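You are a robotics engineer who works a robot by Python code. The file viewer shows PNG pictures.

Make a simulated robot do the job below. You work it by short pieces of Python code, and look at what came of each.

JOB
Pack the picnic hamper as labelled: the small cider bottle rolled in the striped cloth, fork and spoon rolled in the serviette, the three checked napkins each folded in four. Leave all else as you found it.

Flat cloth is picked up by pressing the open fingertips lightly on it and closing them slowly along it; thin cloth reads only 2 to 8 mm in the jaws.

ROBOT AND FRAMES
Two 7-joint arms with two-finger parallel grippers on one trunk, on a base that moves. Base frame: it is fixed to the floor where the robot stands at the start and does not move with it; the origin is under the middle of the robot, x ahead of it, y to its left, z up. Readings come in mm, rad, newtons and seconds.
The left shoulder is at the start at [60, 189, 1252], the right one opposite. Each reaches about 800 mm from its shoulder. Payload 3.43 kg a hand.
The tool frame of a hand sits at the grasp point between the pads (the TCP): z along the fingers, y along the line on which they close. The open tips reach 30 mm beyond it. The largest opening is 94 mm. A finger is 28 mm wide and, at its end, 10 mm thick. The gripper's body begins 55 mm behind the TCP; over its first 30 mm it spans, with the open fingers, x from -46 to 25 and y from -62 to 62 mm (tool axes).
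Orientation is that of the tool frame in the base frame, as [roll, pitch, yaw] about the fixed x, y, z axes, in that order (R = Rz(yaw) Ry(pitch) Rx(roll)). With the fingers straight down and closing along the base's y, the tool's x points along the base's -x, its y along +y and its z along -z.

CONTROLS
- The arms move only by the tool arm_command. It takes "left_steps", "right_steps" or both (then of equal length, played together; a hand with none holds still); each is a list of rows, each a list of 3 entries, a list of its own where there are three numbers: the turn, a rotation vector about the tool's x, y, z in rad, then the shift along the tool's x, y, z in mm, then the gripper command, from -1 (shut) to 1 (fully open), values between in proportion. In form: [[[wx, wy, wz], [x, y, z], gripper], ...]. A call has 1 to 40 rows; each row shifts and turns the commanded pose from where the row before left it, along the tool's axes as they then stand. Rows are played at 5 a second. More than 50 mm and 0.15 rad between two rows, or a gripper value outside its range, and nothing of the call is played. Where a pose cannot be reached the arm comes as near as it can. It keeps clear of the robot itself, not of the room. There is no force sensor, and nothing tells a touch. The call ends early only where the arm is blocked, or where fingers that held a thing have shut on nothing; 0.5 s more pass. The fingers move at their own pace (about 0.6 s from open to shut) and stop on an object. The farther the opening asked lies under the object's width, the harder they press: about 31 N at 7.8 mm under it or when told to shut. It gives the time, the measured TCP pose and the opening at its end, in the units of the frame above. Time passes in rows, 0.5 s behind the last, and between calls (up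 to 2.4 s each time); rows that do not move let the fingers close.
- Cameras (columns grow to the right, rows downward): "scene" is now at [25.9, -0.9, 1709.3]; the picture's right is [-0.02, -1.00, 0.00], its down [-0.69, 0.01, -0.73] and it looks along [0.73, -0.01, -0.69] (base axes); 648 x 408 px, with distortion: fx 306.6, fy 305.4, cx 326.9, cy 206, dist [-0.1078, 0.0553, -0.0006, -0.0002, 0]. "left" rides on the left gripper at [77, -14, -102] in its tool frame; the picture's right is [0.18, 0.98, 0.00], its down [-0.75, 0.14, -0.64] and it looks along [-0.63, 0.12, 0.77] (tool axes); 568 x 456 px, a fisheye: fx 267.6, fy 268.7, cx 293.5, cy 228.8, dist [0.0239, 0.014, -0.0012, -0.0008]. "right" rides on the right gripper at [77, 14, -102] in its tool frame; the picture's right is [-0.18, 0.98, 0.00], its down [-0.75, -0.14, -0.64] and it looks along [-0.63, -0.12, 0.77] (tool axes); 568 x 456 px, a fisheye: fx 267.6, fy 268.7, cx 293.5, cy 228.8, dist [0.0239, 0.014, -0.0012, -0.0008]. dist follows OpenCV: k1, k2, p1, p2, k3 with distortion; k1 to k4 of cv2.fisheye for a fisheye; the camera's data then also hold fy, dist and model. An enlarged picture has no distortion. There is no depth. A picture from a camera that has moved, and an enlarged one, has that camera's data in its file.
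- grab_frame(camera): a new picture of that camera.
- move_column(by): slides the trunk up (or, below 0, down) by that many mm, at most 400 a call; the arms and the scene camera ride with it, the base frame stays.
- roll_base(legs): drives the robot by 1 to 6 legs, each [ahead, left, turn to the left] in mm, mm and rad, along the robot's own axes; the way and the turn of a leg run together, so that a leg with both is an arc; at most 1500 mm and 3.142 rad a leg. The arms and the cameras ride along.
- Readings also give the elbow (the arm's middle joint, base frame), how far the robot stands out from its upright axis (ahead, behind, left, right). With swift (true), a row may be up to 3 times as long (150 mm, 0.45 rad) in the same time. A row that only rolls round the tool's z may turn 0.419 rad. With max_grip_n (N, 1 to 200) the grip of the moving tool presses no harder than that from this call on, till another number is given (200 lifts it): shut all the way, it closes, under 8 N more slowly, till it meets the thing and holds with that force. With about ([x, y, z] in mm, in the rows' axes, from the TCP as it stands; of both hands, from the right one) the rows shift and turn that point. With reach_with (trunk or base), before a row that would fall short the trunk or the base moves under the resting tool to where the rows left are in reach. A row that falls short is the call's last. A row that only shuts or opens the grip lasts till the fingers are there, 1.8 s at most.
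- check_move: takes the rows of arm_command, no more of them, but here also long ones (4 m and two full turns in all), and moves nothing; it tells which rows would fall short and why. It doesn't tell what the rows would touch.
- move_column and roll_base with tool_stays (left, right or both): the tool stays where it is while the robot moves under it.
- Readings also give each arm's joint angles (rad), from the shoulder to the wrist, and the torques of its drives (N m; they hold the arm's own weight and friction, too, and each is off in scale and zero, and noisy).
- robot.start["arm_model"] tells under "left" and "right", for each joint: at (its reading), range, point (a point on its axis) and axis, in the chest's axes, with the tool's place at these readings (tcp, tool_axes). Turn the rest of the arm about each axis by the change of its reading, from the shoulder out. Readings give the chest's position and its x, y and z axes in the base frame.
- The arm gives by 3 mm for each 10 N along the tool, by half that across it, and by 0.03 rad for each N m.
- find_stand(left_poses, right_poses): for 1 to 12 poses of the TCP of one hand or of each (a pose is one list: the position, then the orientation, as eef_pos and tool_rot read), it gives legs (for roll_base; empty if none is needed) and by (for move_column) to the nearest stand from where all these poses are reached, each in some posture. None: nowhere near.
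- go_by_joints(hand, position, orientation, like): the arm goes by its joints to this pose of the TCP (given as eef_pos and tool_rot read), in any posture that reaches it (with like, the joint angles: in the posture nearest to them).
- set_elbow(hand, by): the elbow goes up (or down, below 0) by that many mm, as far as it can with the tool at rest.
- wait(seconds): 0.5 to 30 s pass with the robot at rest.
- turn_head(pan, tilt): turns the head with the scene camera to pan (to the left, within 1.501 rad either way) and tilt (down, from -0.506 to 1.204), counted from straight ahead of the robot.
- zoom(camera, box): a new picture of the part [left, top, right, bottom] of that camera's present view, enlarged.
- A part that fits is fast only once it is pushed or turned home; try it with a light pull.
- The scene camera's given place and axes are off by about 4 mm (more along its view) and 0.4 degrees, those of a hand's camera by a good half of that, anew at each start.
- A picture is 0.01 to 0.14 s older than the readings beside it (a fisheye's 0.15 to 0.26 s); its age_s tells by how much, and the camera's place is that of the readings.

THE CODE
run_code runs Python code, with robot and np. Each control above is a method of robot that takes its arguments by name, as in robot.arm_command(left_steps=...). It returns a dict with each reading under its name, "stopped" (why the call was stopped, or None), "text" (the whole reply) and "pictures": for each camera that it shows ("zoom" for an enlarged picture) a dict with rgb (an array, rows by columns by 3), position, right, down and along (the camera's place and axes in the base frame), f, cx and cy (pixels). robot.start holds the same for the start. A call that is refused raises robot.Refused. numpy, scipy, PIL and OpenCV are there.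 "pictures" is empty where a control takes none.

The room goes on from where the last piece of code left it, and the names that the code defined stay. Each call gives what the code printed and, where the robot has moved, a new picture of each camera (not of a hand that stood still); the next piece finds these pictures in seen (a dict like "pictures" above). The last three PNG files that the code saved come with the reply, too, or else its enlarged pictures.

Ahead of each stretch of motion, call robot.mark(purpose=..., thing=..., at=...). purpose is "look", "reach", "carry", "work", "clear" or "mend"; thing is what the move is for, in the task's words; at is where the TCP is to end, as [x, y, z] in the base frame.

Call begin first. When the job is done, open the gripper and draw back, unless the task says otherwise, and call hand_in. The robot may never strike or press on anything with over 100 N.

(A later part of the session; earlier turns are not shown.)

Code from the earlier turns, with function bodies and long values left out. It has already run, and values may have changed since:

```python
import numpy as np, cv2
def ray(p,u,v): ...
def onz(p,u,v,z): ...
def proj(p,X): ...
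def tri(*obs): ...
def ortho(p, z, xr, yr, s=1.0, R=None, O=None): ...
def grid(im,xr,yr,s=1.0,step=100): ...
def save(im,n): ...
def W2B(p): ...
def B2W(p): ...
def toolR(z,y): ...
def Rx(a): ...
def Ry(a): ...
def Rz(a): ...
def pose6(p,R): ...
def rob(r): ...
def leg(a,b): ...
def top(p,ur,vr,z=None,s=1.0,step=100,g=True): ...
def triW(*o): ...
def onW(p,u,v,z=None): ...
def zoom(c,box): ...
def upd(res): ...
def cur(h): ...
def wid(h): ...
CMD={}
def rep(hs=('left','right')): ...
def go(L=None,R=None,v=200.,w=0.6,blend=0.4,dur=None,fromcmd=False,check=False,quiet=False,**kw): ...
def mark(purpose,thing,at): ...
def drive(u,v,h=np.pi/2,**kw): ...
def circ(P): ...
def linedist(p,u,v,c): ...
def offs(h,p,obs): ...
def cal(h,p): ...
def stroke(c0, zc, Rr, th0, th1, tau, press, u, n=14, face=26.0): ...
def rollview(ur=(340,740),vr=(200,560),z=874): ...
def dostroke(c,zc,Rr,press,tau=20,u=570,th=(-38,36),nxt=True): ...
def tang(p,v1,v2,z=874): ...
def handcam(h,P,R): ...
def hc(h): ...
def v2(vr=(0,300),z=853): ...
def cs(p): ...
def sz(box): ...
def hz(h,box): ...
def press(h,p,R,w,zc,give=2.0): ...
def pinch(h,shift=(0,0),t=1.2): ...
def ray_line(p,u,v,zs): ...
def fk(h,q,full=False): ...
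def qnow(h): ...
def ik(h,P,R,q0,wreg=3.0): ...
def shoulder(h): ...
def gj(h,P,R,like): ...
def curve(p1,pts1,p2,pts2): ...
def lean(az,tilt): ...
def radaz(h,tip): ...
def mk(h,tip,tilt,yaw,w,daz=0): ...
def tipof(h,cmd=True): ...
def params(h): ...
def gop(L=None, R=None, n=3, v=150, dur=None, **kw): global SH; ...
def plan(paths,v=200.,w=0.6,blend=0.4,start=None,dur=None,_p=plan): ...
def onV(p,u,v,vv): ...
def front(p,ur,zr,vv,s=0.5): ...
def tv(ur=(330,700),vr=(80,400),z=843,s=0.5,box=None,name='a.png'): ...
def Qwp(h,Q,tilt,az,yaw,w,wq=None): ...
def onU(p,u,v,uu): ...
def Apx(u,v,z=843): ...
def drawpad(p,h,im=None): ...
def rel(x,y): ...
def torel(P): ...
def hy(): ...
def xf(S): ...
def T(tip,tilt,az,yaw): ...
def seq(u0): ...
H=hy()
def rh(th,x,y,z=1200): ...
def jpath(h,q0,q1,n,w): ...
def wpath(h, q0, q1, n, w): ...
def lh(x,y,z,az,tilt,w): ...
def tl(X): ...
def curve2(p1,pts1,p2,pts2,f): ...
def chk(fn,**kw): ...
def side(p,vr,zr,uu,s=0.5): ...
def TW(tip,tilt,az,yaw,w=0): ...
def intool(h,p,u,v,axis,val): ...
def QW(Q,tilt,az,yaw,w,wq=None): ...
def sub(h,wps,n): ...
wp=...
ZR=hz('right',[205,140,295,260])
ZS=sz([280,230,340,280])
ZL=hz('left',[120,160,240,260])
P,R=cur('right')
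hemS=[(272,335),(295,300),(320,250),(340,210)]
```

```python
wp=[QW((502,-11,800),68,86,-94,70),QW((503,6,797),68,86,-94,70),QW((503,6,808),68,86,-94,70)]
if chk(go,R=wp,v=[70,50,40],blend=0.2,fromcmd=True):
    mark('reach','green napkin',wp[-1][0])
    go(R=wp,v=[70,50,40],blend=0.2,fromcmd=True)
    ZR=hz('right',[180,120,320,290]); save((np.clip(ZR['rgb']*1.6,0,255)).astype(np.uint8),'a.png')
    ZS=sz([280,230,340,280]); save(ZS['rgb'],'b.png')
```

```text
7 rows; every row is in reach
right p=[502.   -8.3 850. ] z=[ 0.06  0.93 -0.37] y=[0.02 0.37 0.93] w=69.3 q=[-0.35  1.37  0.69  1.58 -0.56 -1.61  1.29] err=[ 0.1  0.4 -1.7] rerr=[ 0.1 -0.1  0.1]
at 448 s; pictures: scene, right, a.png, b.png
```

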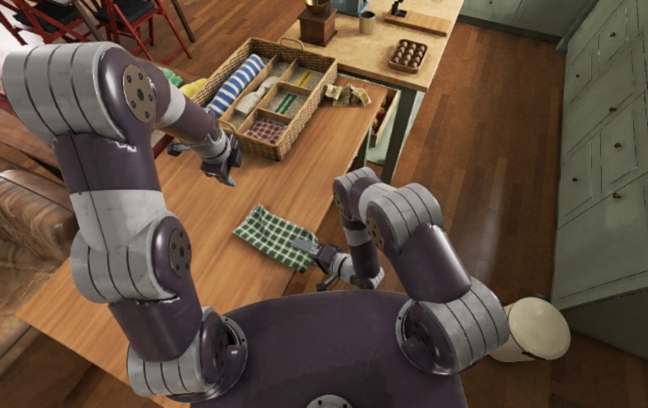

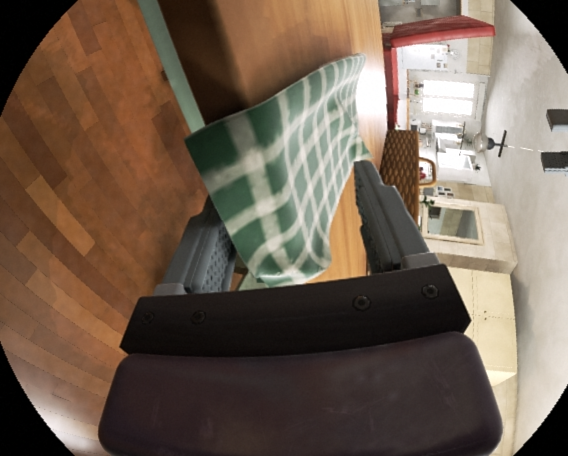

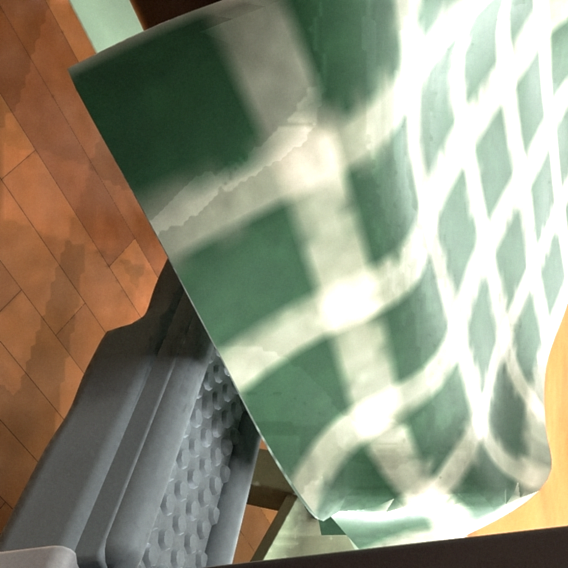

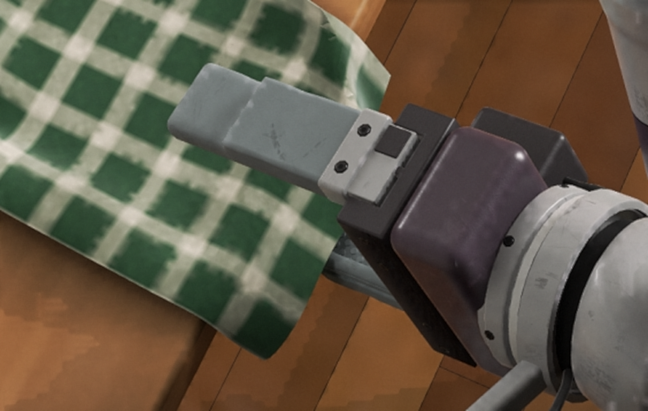

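```python
wp=[QW((503,5,814),68,86,-94,70),QW((502,-9,815),68,86,-94,70),QW((502,-12,826),68,86,-94,62),QW((502,-12,837),68,86,-94,48)]
if chk(go,R=wp,v=[25,30,30,30],blend=0.2,fromcmd=True):
    go(R=wp,v=[25,30,30,30],blend=0.2,fromcmd=True)
    ZR=hz('right',[205,140,295,260]); save((np.clip(ZR['rgb']*1.6,0,255)).astype(np.uint8),'a.png')
    ZS=sz([280,230,340,280]); save(ZS['rgb'],'b.png')
```

```text
7 rows; every row is in reach
right p=[501.  -30.5 870. ] z=[ 0.07  0.92 -0.38] y=[0.03 0.38 0.93] w=47.7 q=[-0.28  1.3   0.74  1.67 -0.63 -1.64  1.22] err=[ 0.3  0.3 -0.5] rerr=[-0.2  0.  -0.2]
at 449 s; pictures: scene, right, a.png, b.png
```

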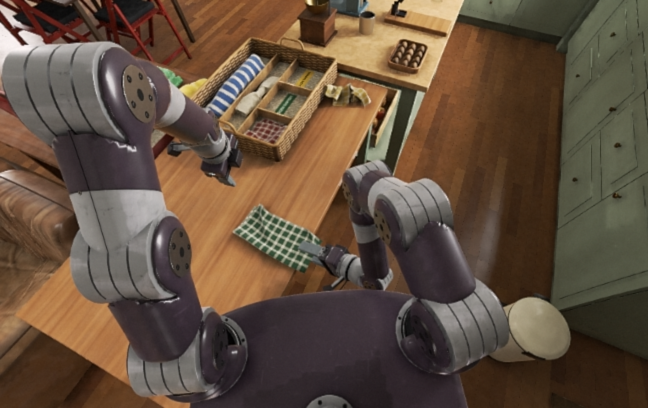

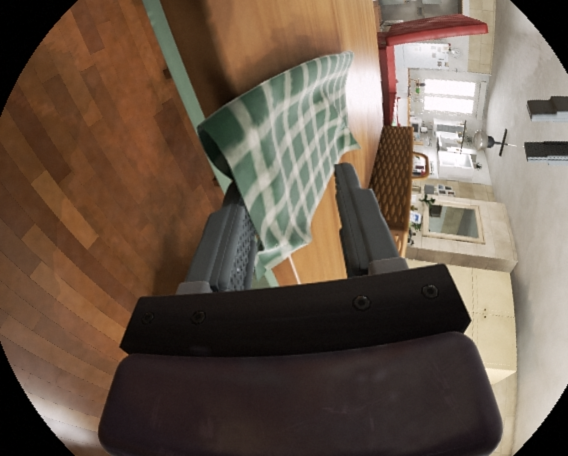

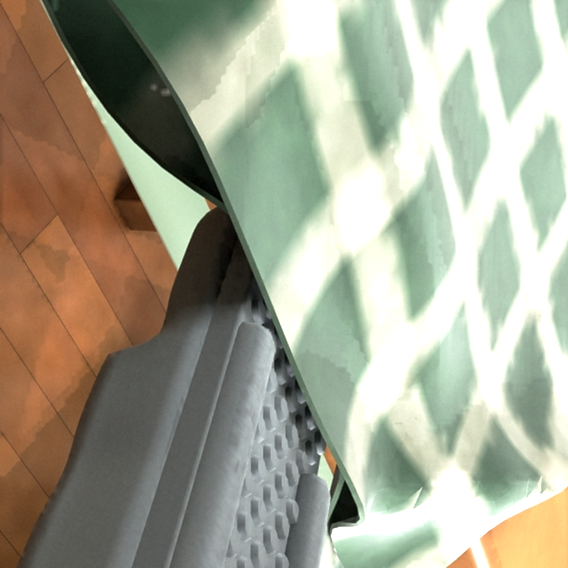

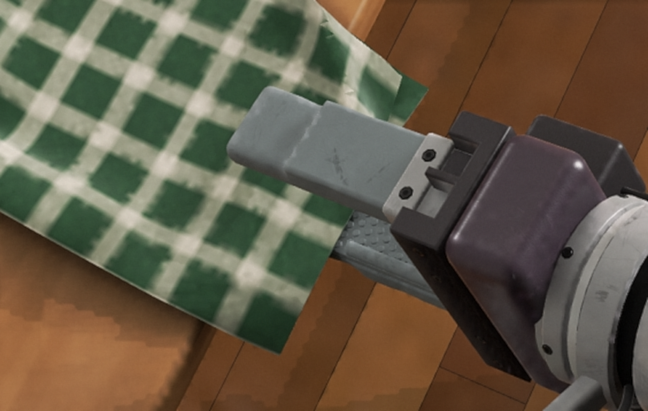

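```python
mark('reach','green napkin',QW((502,-12,837),68,86,-94,0,3)[0])
wp=[QW((502,-12,837),68,86,-94,0,3)]*2
go(R=wp,dur=[1.4,0.4],blend=0.2,fromcmd=True,max_grip_n=200)
ZR=hz('right',[205,120,345,260]); save((np.clip(ZR['rgb']*1.6,0,255)).astype(np.uint8),'a.png')
ZS=sz([280,230,340,280]); save(ZS['rgb'],'b.png')
SH={h:shoulder(h) for h in ('left','right')}; print(params('right').round(0))
e=rel(160,470)
LIFT=[(512,10,905,64,-98,0,8),(560,15,1020,52,-112,0,0),(640,-25,1130,34,-130,0,0),(e[0],e[1],1195,14,H-90,0,0)]
chk(gop,R=LIFT,v=140)
```

```text
right p=[501.3 -37.9 851.5] z=[ 0.06  0.93 -0.36] y=[0.02 0.36 0.93] w=3.1 q=[-0.23  1.38  0.74  1.59 -0.68 -1.64  1.2 ] err=[1.2 1.3 1.9] rerr=[ 0.8 -0.2  0.4]
[502. -11. 838.  68. -94.   0.  17.]
19 rows; every row is in reach
at 451 s; pictures: scene, right, a.png, b.png
```

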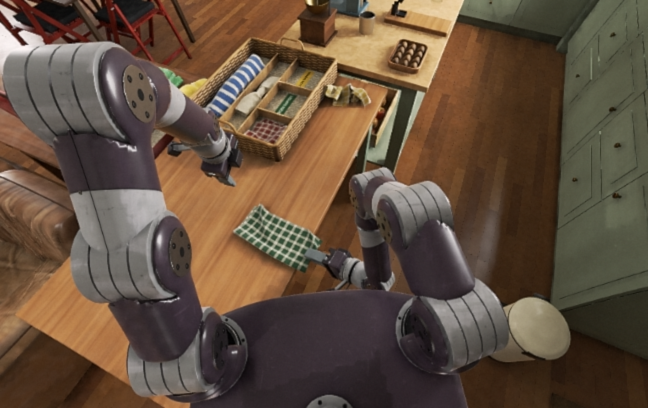

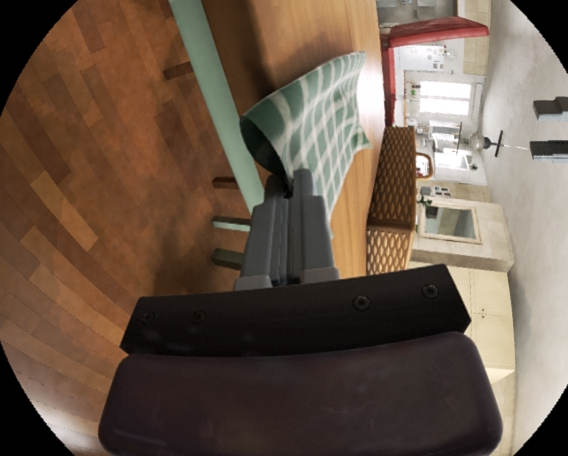

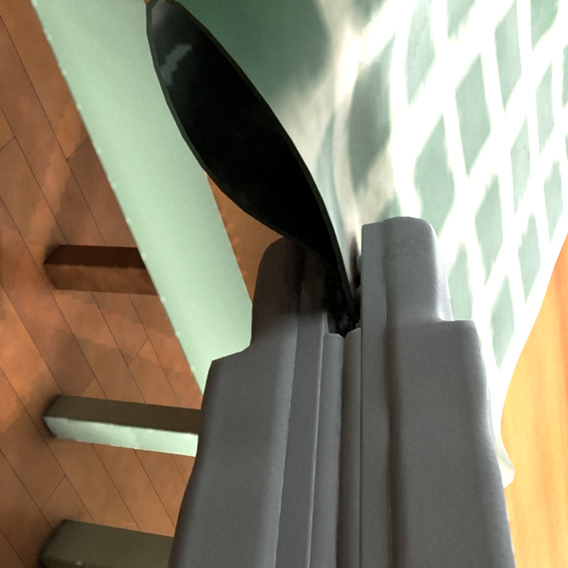

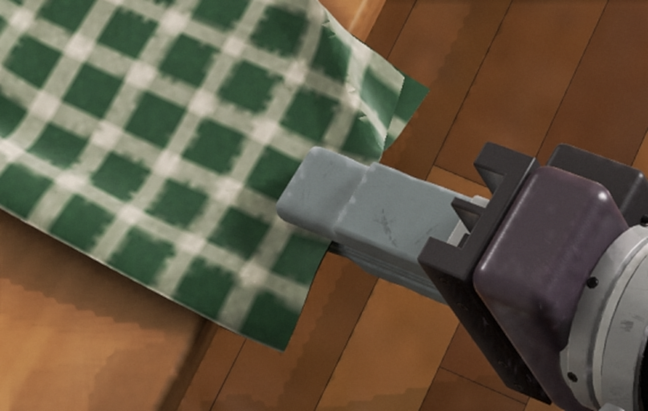

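```python
mark('carry','green napkin',[e[0],e[1],1224])
gop(R=LIFT,v=140)
ZS=sz([300,100,480,230]); save(ZS['rgb'],'b.png')
```

```text
right p=[ 705.2 -109.7 1222.9] z=[ 0.2   0.14 -0.97] y=[0.84 0.49 0.24] w=2.2 q=[-0.07  0.29 -0.08  1.99  0.01  0.7   1.63] err=[ 0.7  0.5 -1.2] rerr=[0.1 0.2 0.2]
at 456 s; pictures: scene, right, b.png
```

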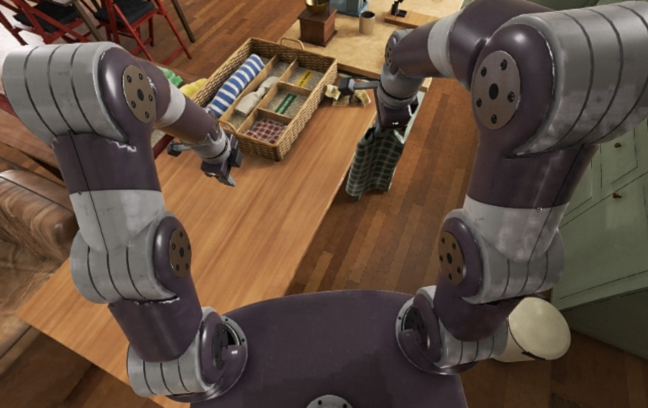

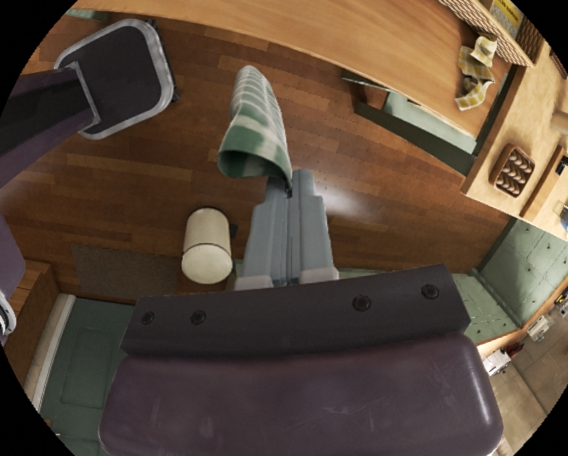

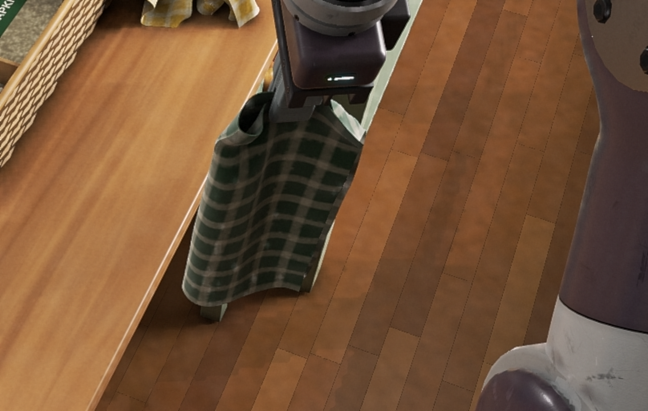

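```python
mark('carry','green napkin',[1010,330,1224])
res=drive(852,-136)
for h in ('left','right'): CMD[h]=cur(h)
rep()
ZS=sz([300,120,470,240]); save(ZS['rgb'],'b.png')
```

```text
robot [ 854.8   -139.319    1.561]
left p=[ 665.7  344.4 1099.2] z=[ 0.01  0.27 -0.96] y=[0.28 0.92 0.26] w=53.0 q=[ 0.    0.55 -0.02  2.07  0.02  0.27 -1.87] err=[0. 0. 0.] rerr=[0. 0. 0.]
right p=[1015.5  321.9 1222.5] z=[-0.02  0.24 -0.97] y=[0.01 0.97 0.24] w=2.2 q=[-0.07  0.29 -0.08  1.99  0.01  0.7   1.63] err=[0. 0. 0.] rerr=[0. 0. 0.]
at 462 s; pictures: scene, right, left, b.png
```

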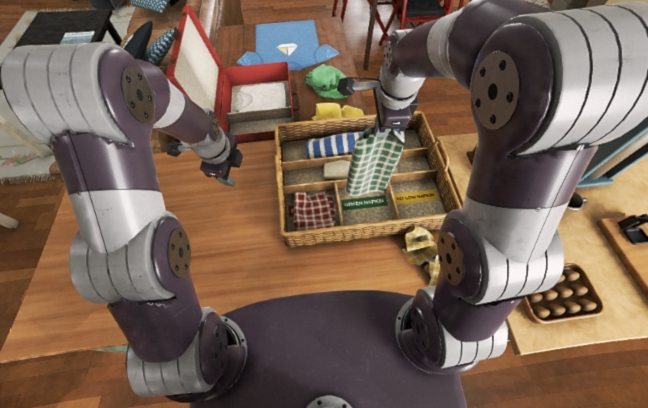

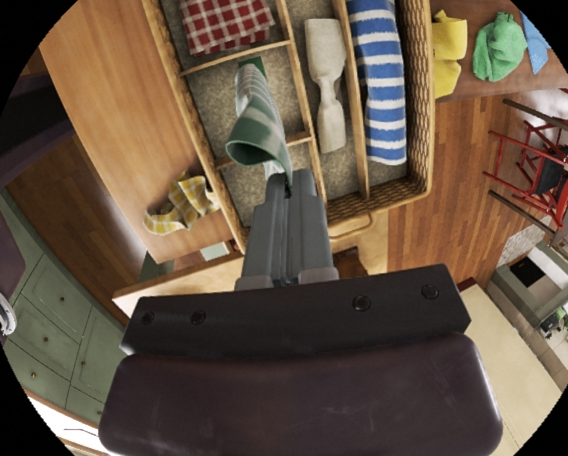

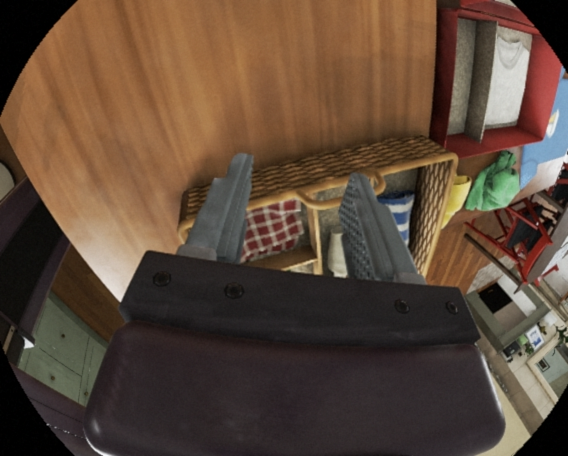

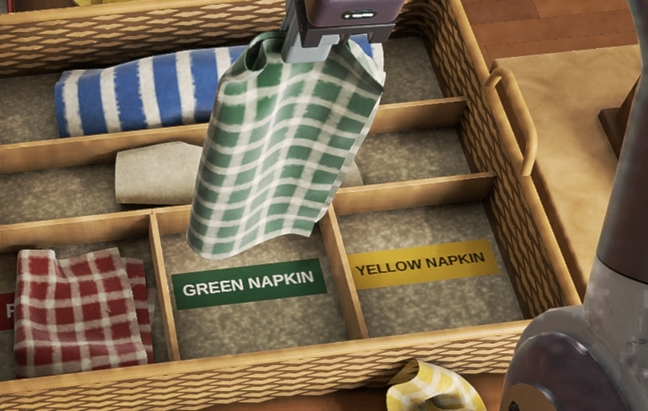

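```python
b=hc('right'); ZR=hz('right',[170,20,340,200]); save(ZR['rgb'],'a.png')
save(np.hstack([top(b,(880,1180),(190,460),z=888,s=0.6,step=50),top(ZS,(880,1180),(190,460),z=888,s=0.6,step=50)]),'b.png')
ZS2=sz([335,120,415,205]); save(front(ZS2,(920,1120),(920,1220),328),'c.png')
print(tipof('right',False))
```

```text
[1014.976  329.08  1193.385]
at 462 s; pictures: a.png, b.png, c.png
```

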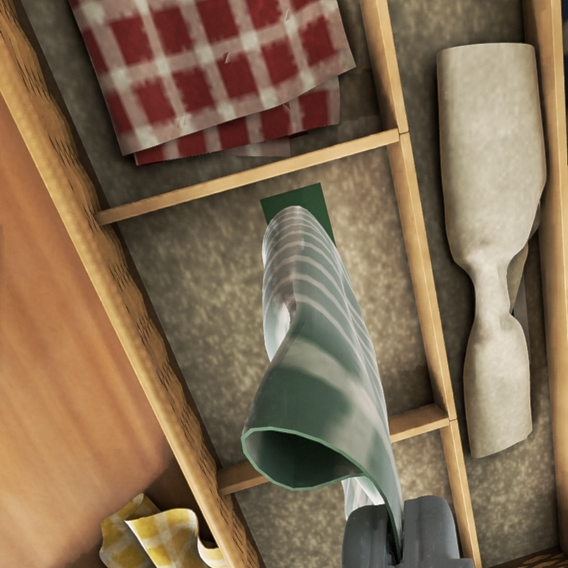

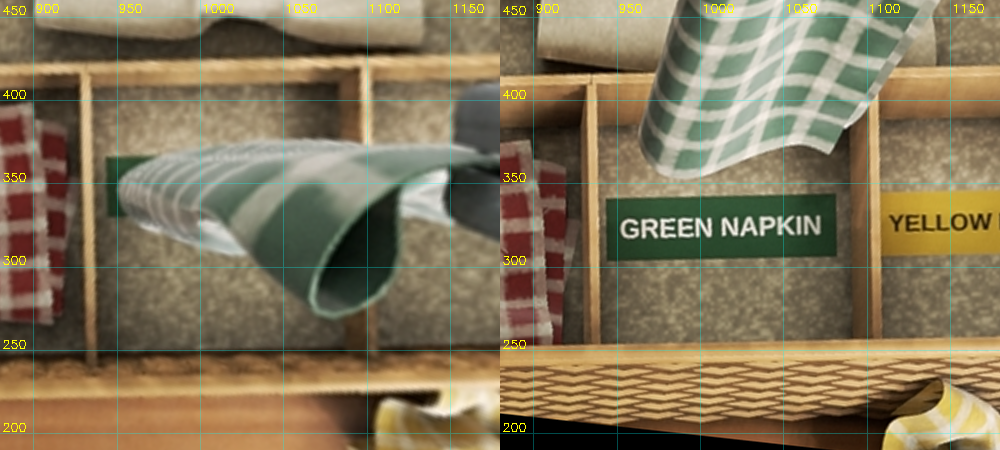

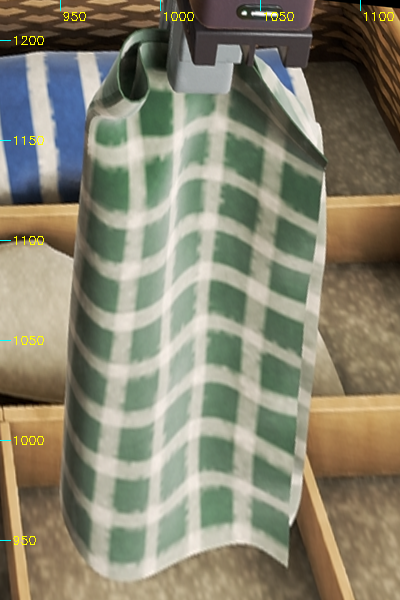

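```python
uc=1022
W1=[(uc,380,1108,13,-88,0,0),(uc,376,1080,12,-88,0,0),(uc+1,329,1028,10,-88,0,0),(uc+3,279,975,8,-88,0,0),(uc+4,260,955,8,-88,0,0)]
if chk(gop,R=W1,v=[130,60,90,90,70]):
    mark('work','green napkin',[uc+4,256,985])
    gop(R=W1,v=[130,60,90,90,70])
    b=hc('right'); ZR=hz('right',[190,30,450,290]); save(ZR['rgb'],'a.png')
    ZS=sz([325,170,415,250]); save(ZS['rgb'],'c.png')
    save(np.hstack([top(b,(900,1140),(200,440),z=852,s=0.5,step=50),top(ZS,(900,1140),(200,440),z=852,s=0.5,step=50)]),'b.png')
```

```text
19 rows; every row is in reach
right p=[1025.7  254.8  985. ] z=[-0.01  0.14 -0.99] y=[-0.03  0.99  0.14] w=2.2 q=[-0.05  0.62  0.29  2.11  0.02 -0.02  1.56] err=[-0.4 -1.1  0.3] rerr=[ 0.1  0.1 -0.3]
at 467 s; pictures: scene, right, a.png, c.png, b.png
```

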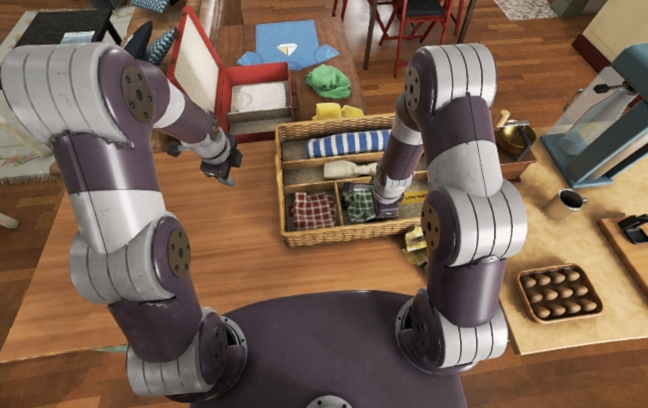

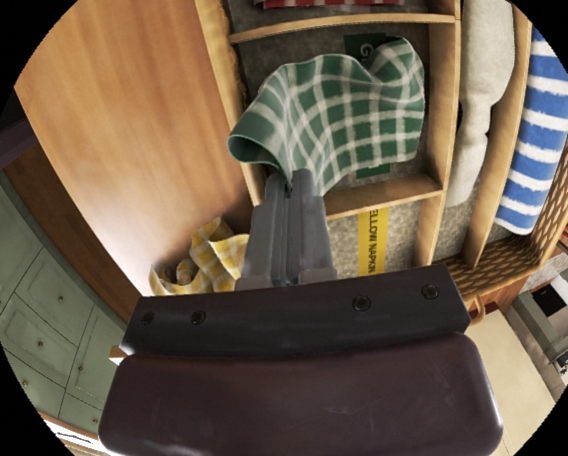

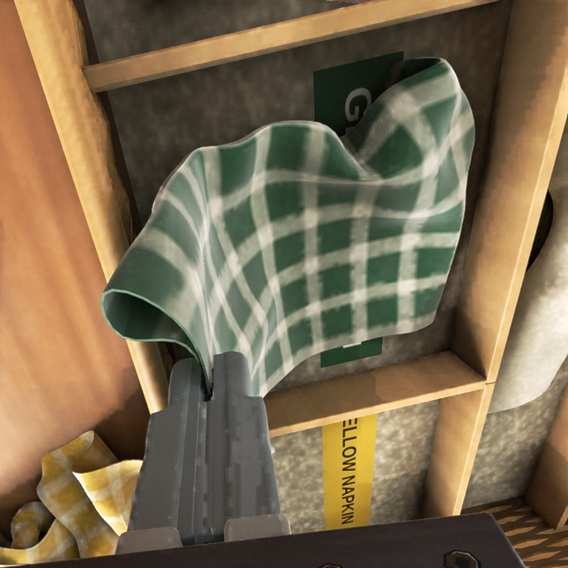

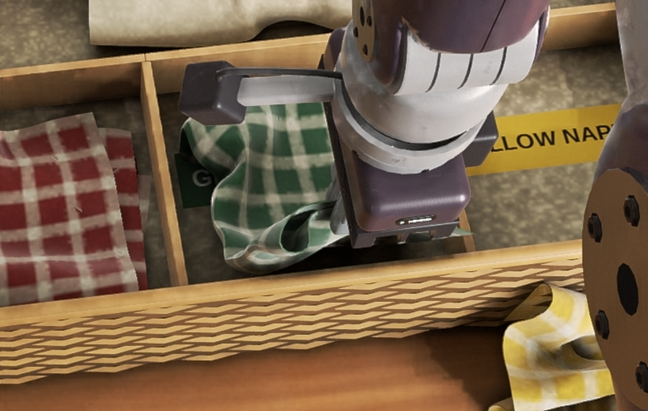

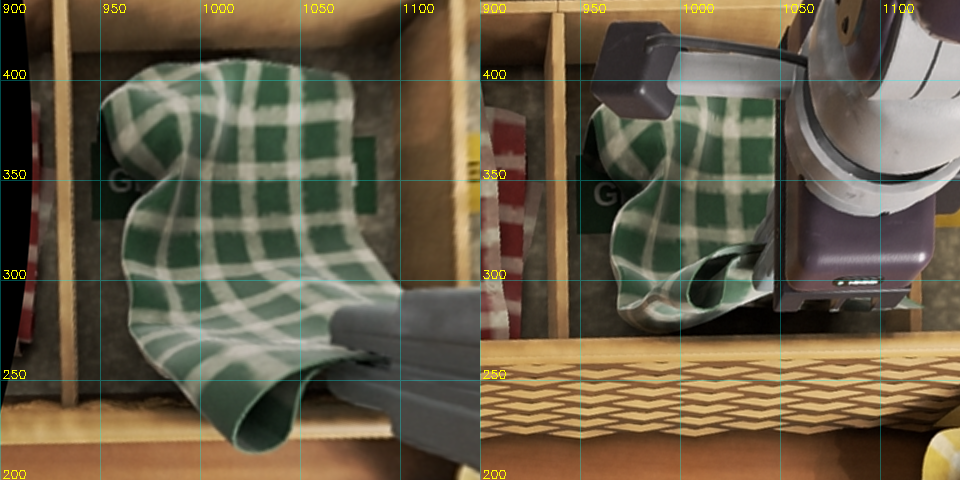

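```python
W1=[(1024,246,975,8,-88,0,0),(1024,238,1003,8,-88,0,0)]
if chk(gop,R=W1,v=60):
    mark('mend','green napkin',[1024,234,1033])
    gop(R=W1,v=60)
    b=hc('right'); ZR=hz('right',[190,30,450,290]); save(ZR['rgb'],'a.png')
    ZS=sz([325,170,415,250]); save(ZS['rgb'],'c.png')
    save(np.hstack([top(b,(900,1140),(200,440),z=852,s=0.5,step=50),top(ZS,(900,1140),(200,440),z=852,s=0.5,step=50)]),'b.png')
```

```text
7 rows; every row is in reach
right p=[1023.7  233.4 1033.8] z=[-0.01  0.14 -0.99] y=[-0.03  0.99  0.14] w=2.2 q=[-0.06  0.37  0.38  2.17 -0.    0.08  1.59] err=[-0.5 -0.4  1.1] rerr=[ 0.1  0.  -0.2]
at 469 s; pictures: scene, right, a.png, c.png, b.png
```

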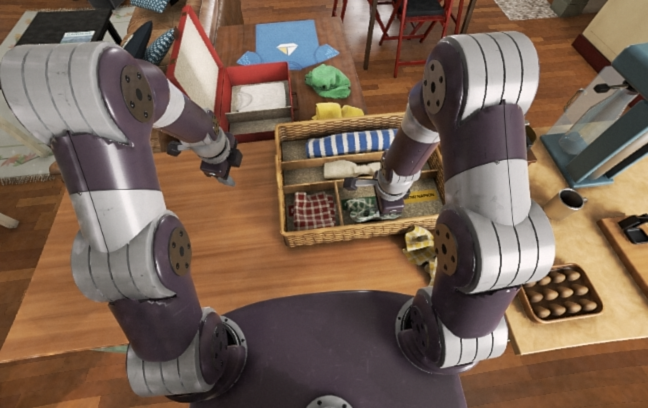

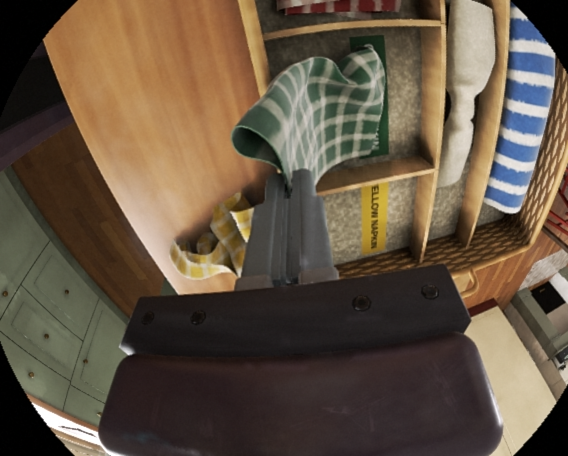

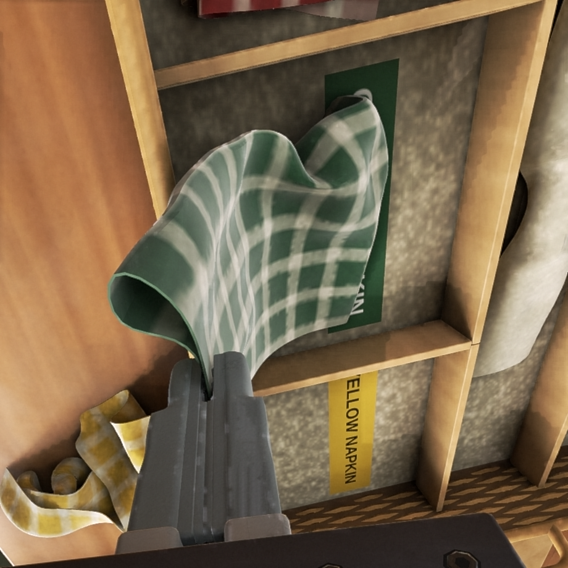

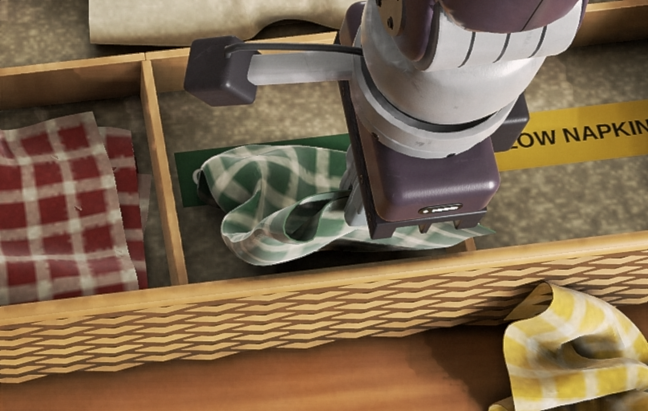

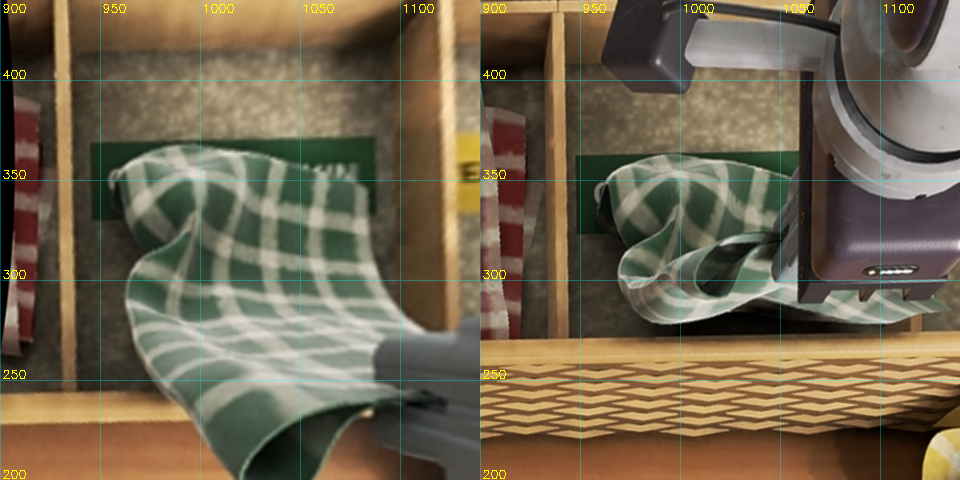

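```python
W1=[(1023,275,1065,10,-88,0,0),(1022,340,1115,12,-88,0,0),(1021,398,1112,13,-88,0,0)]
if chk(gop,R=W1,v=110):
    mark('mend','green napkin',[1021,391,1141])
    gop(R=W1,v=110)
    b=hc('right'); ZR=hz('right',[170,20,400,250]); save(ZR['rgb'],'a.png')
    ZS=sz([325,135,420,230]); save(ZS['rgb'],'c.png')
```

```text
12 rows; every row is in reach
right p=[1020.3  390.4 1141.2] z=[-0.01  0.22 -0.97] y=[-0.03  0.97  0.22] w=2.2 q=[-0.05  0.52  0.12  1.67 -0.01  0.61  1.59] err=[-1.  -0.9 -0. ] rerr=[-0.1 -0.2 -0.1]
at 472 s; pictures: scene, right, a.png, c.png
```

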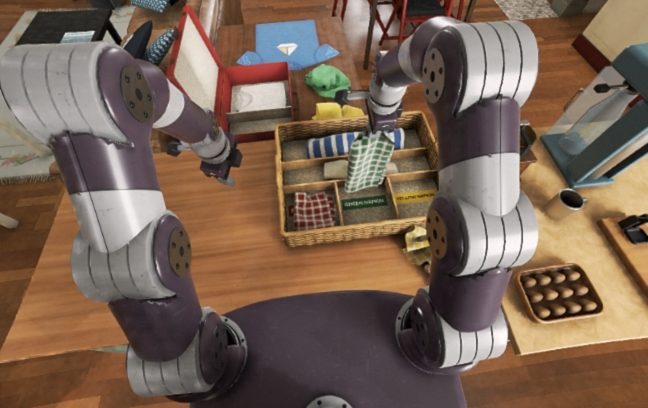

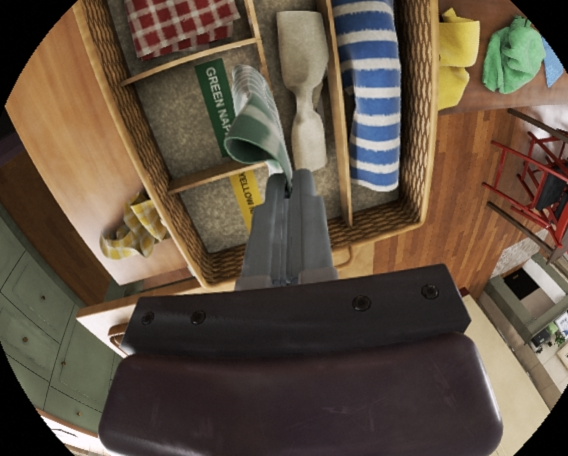

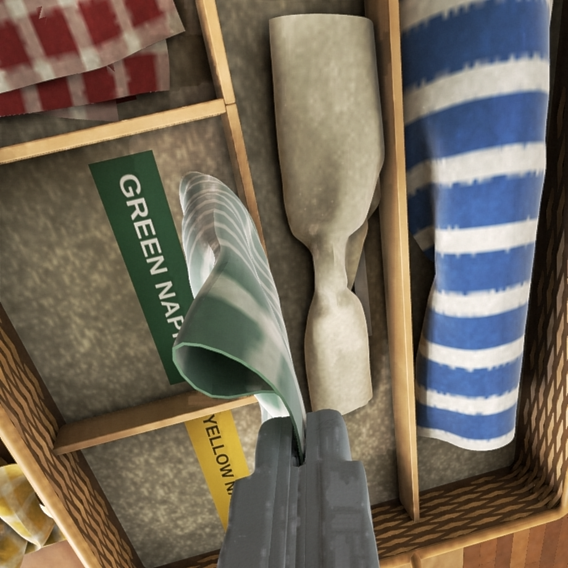

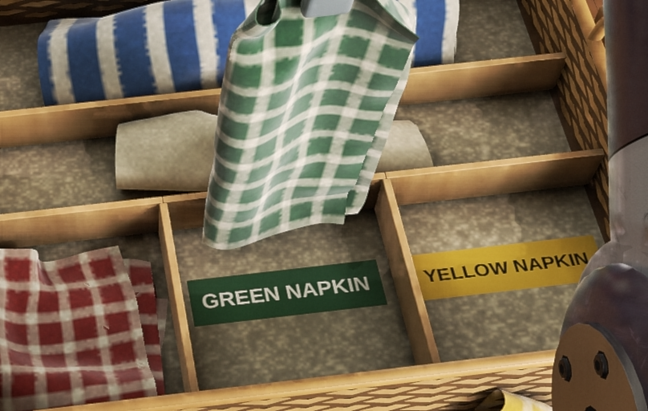

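```python
X,e=triW((ZR,188,172),(ZS,205,238)); print(X.round(0),e)
X2,e=triW((ZR,188,172),(ZS,205,228)); print(X2.round(0),e)
print([onW(ZS,x,y,872).round(0) for x,y in ((205,238),(222,249),(345,223),(358,212))])
W1=[(1021,394,1092,13,-88,0,0),(1021,350,1078,13,-88,0,0),(1022,305,1055,13,-88,0,0),(1023,270,1022,12,-88,0,0),(1024,258,990,10,-88,0,0),(1024,260,957,8,-88,0,0)]
chk(gop,R=W1,v=[60,90,90,80,70,70])
```

```text
[961. 389. 868.] [3.4, 3.4]
[960. 388. 882.] [3.4, 3.4]
[array([964., 386., 872.]), array([975., 375., 872.]), array([1070.,  387.,  872.]), array([1082.,  396.,  872.])]
17 rows; every row is in reach
at 472 s; pictures: scene
```

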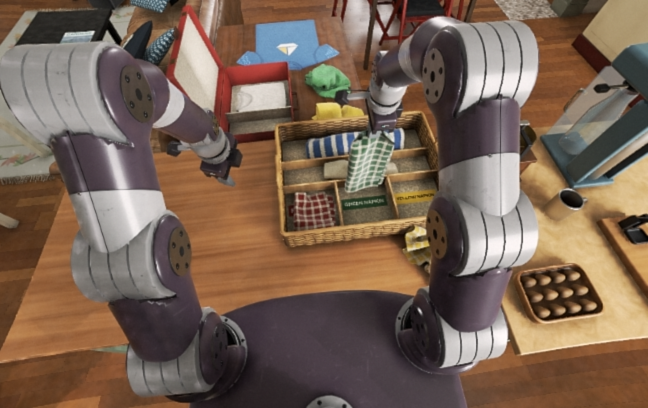

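```python
W1=[(1019,402,1091,13,-88,0,0),(1020,355,1079,13,-88,0,0),(1021,308,1056,13,-88,0,0),(1022,272,1023,12,-88,0,0),(1023,258,990,10,-88,0,0),(1023,260,957,8,-88,0,0)]
if chk(gop,R=W1,v=[60,90,90,80,70,70]):
    mark('work','green napkin',[1023,256,987])
    gop(R=W1,v=[60,90,90,80,70,70])
    b=hc('right'); ZR=hz('right',[190,30,450,290]); save(ZR['rgb'],'a.png')
    ZS=sz([325,170,415,250]); save(ZS['rgb'],'c.png')
    save(np.hstack([top(b,(900,1140),(200,440),z=852,s=0.5,step=50),top(ZS,(900,1140),(200,440),z=852,s=0.5,step=50)]),'b.png')
```

```text
18 rows; every row is in reach
right p=[1022.3  255.7  986.9] z=[-0.01  0.14 -0.99] y=[-0.04  0.99  0.14] w=2.2 q=[-0.06  0.51  0.46  2.    0.07  0.02  1.52] err=[-0.9 -0.2  0.2] rerr=[0.1 0.1 0.1]
at 476 s; pictures: scene, right, a.png, c.png, b.png
```

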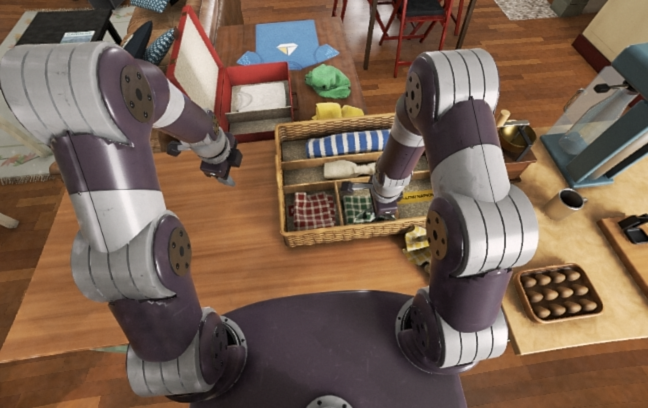

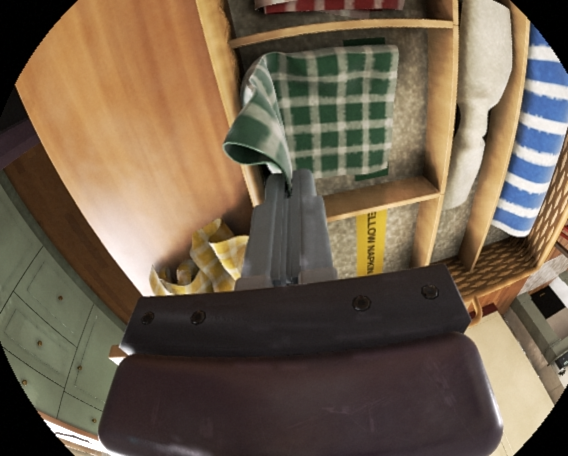

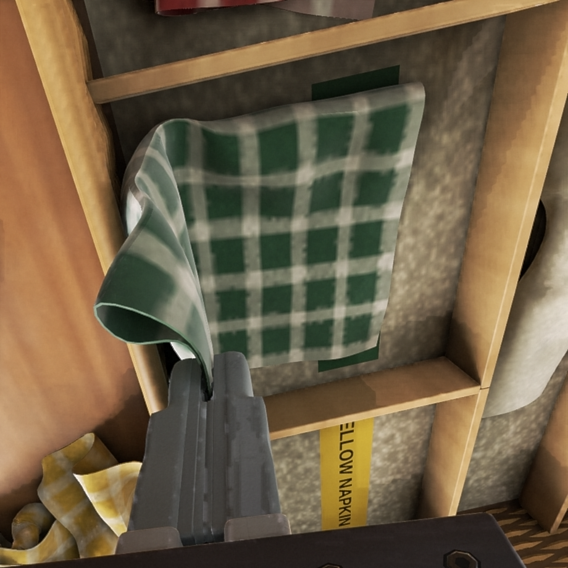

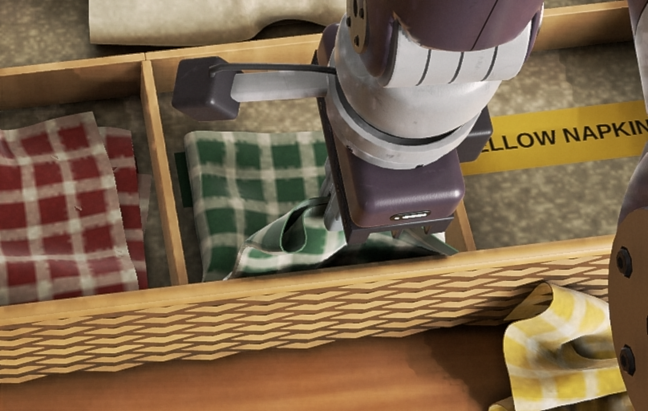

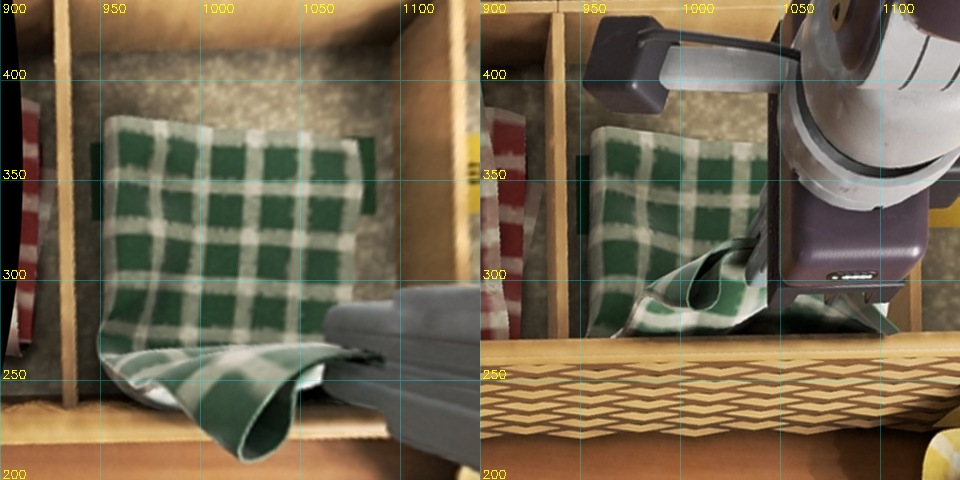

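```python
W1=[(1020,290,947,7,-90,0,0),(1017,325,918,6,-92,0,0),(1015,348,886,5,-93,0,0),(1014,355,868,5,-94,0,0)]
if chk(gop,R=W1,v=[70,70,60,40]):
    mark('work','green napkin',[1014,352,898])
    gop(R=W1,v=[70,70,60,40])
    b=hc('right'); ZR=hz('right',[130,10,400,280]); save(ZR['rgb'],'a.png')
    ZS=sz([325,170,415,250]); save(ZS['rgb'],'c.png')
    save(np.hstack([top(b,(900,1140),(200,440),z=858,s=0.5,step=50),top(ZS,(900,1140),(200,440),z=858,s=0.5,step=50)]),'b.png')
```

```text
14 rows; every row is in reach
right p=[1013.5  352.3  898.5] z=[-0.    0.09 -1.  ] y=[0.07 0.99 0.09] w=2.2 q=[-0.07  0.98  0.33  1.5  -0.    0.24  1.7 ] err=[-0.6 -0.1  0.6] rerr=[-0.1 -0.1  0. ]
at 479 s; pictures: scene, right, a.png, c.png, b.png
```

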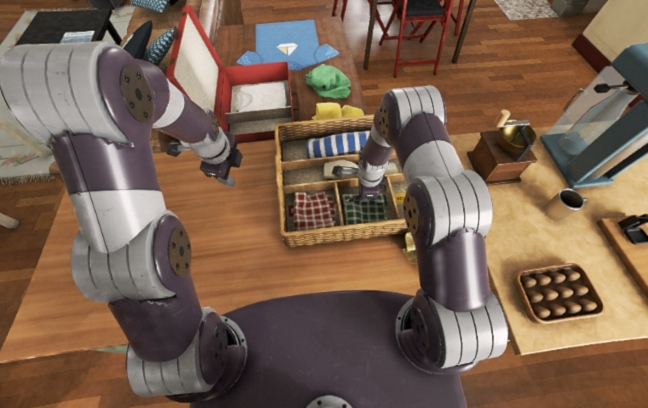

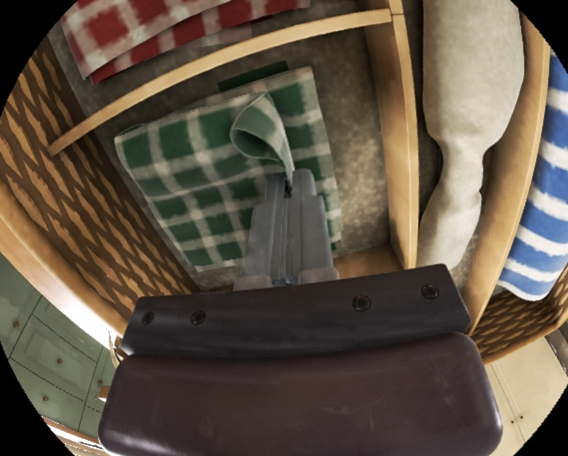

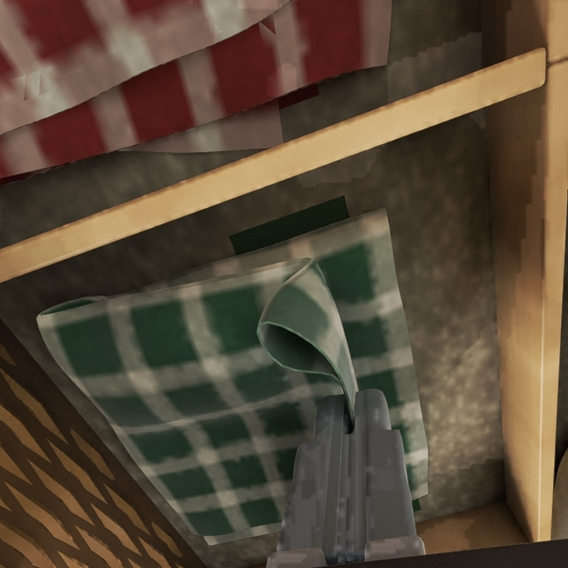

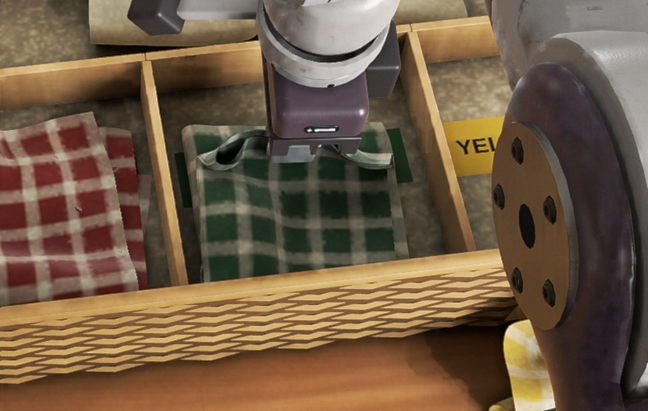

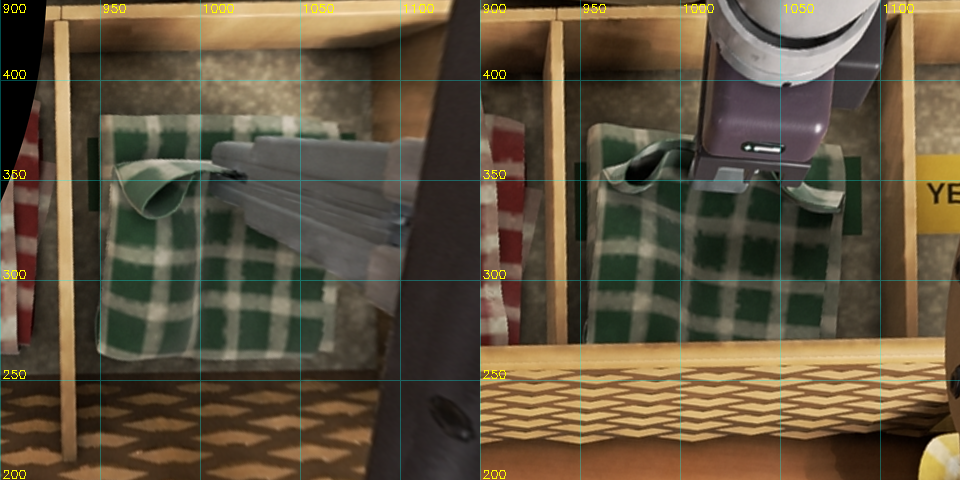

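```python
W1=[(1014,357,862,-18,-94,0,0),(1014,363,862,-20,-94,16,0),(1015,378,862,-20,-94,18,0),(1015,386,885,-14,-94,22,0),(1015,384,960,0,-92,35,0)]
d=[0.8,0.6,0.6,0.4,0.6]
if chk(gop,R=W1,dur=d,n=2):
    mark('clear','green napkin',[1015,384,990])
    gop(R=W1,dur=d,n=2,blend=0.2)
    b=hc('right'); ZR=hz('right',[130,30,400,280]); save(ZR['rgb'],'a.png')
    ZS=sz([280,170,415,250]); save(ZS['rgb'],'c.png')
    save(np.hstack([top(b,(900,1140),(200,440),z=858,s=0.5,step=50),top(ZS,(900,1140),(200,440),z=858,s=0.5,step=50)]),'b.png')
```

```text
17 rows; right hand would fall short: row 8, 9, 10 (row 8: joint 6 at its end (1 is at the shoulder); short by 3.0 mm and 0.0 rad; another posture of the arm reaches the last pose; with reach_with the robot looks for a place from which the rows are in reach)
at 479 s; pictures: scene
```

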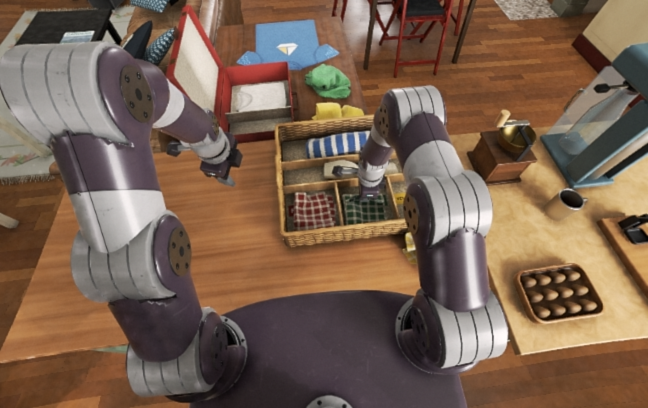

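```python
W1=[(1014,357,862,-13,-94,0,0),(1014,363,862,-14,-94,16,0),(1015,378,862,-13,-94,18,0),(1015,386,885,-8,-94,22,0),(1015,380,960,4,-92,35,0)]
if chk(gop,R=W1,dur=d,n=2):
    mark('clear','green napkin',[1015,380,990])
    gop(R=W1,dur=d,n=2,blend=0.2)
    b=hc('right'); ZR=hz('right',[130,30,400,280]); save(ZR['rgb'],'a.png')
    ZS=sz([280,170,415,250]); save(ZS['rgb'],'c.png')
    save(np.hstack([top(b,(900,1140),(200,440),z=858,s=0.5,step=50),top(ZS,(900,1140),(200,440),z=858,s=0.5,step=50)]),'b.png')
```

```text
17 rows; every row is in reach
right p=[1014.1  376.8  990.7] z=[-0.    0.07 -1.  ] y=[0.04 1.   0.07] w=35.9 q=[-0.07  0.81  0.26  1.52  0.    0.48  1.66] err=[-1.1 -1.1  0.8] rerr=[-0.1  0.  -0.1]
at 483 s; pictures: scene, right, a.png, c.png, b.png
```

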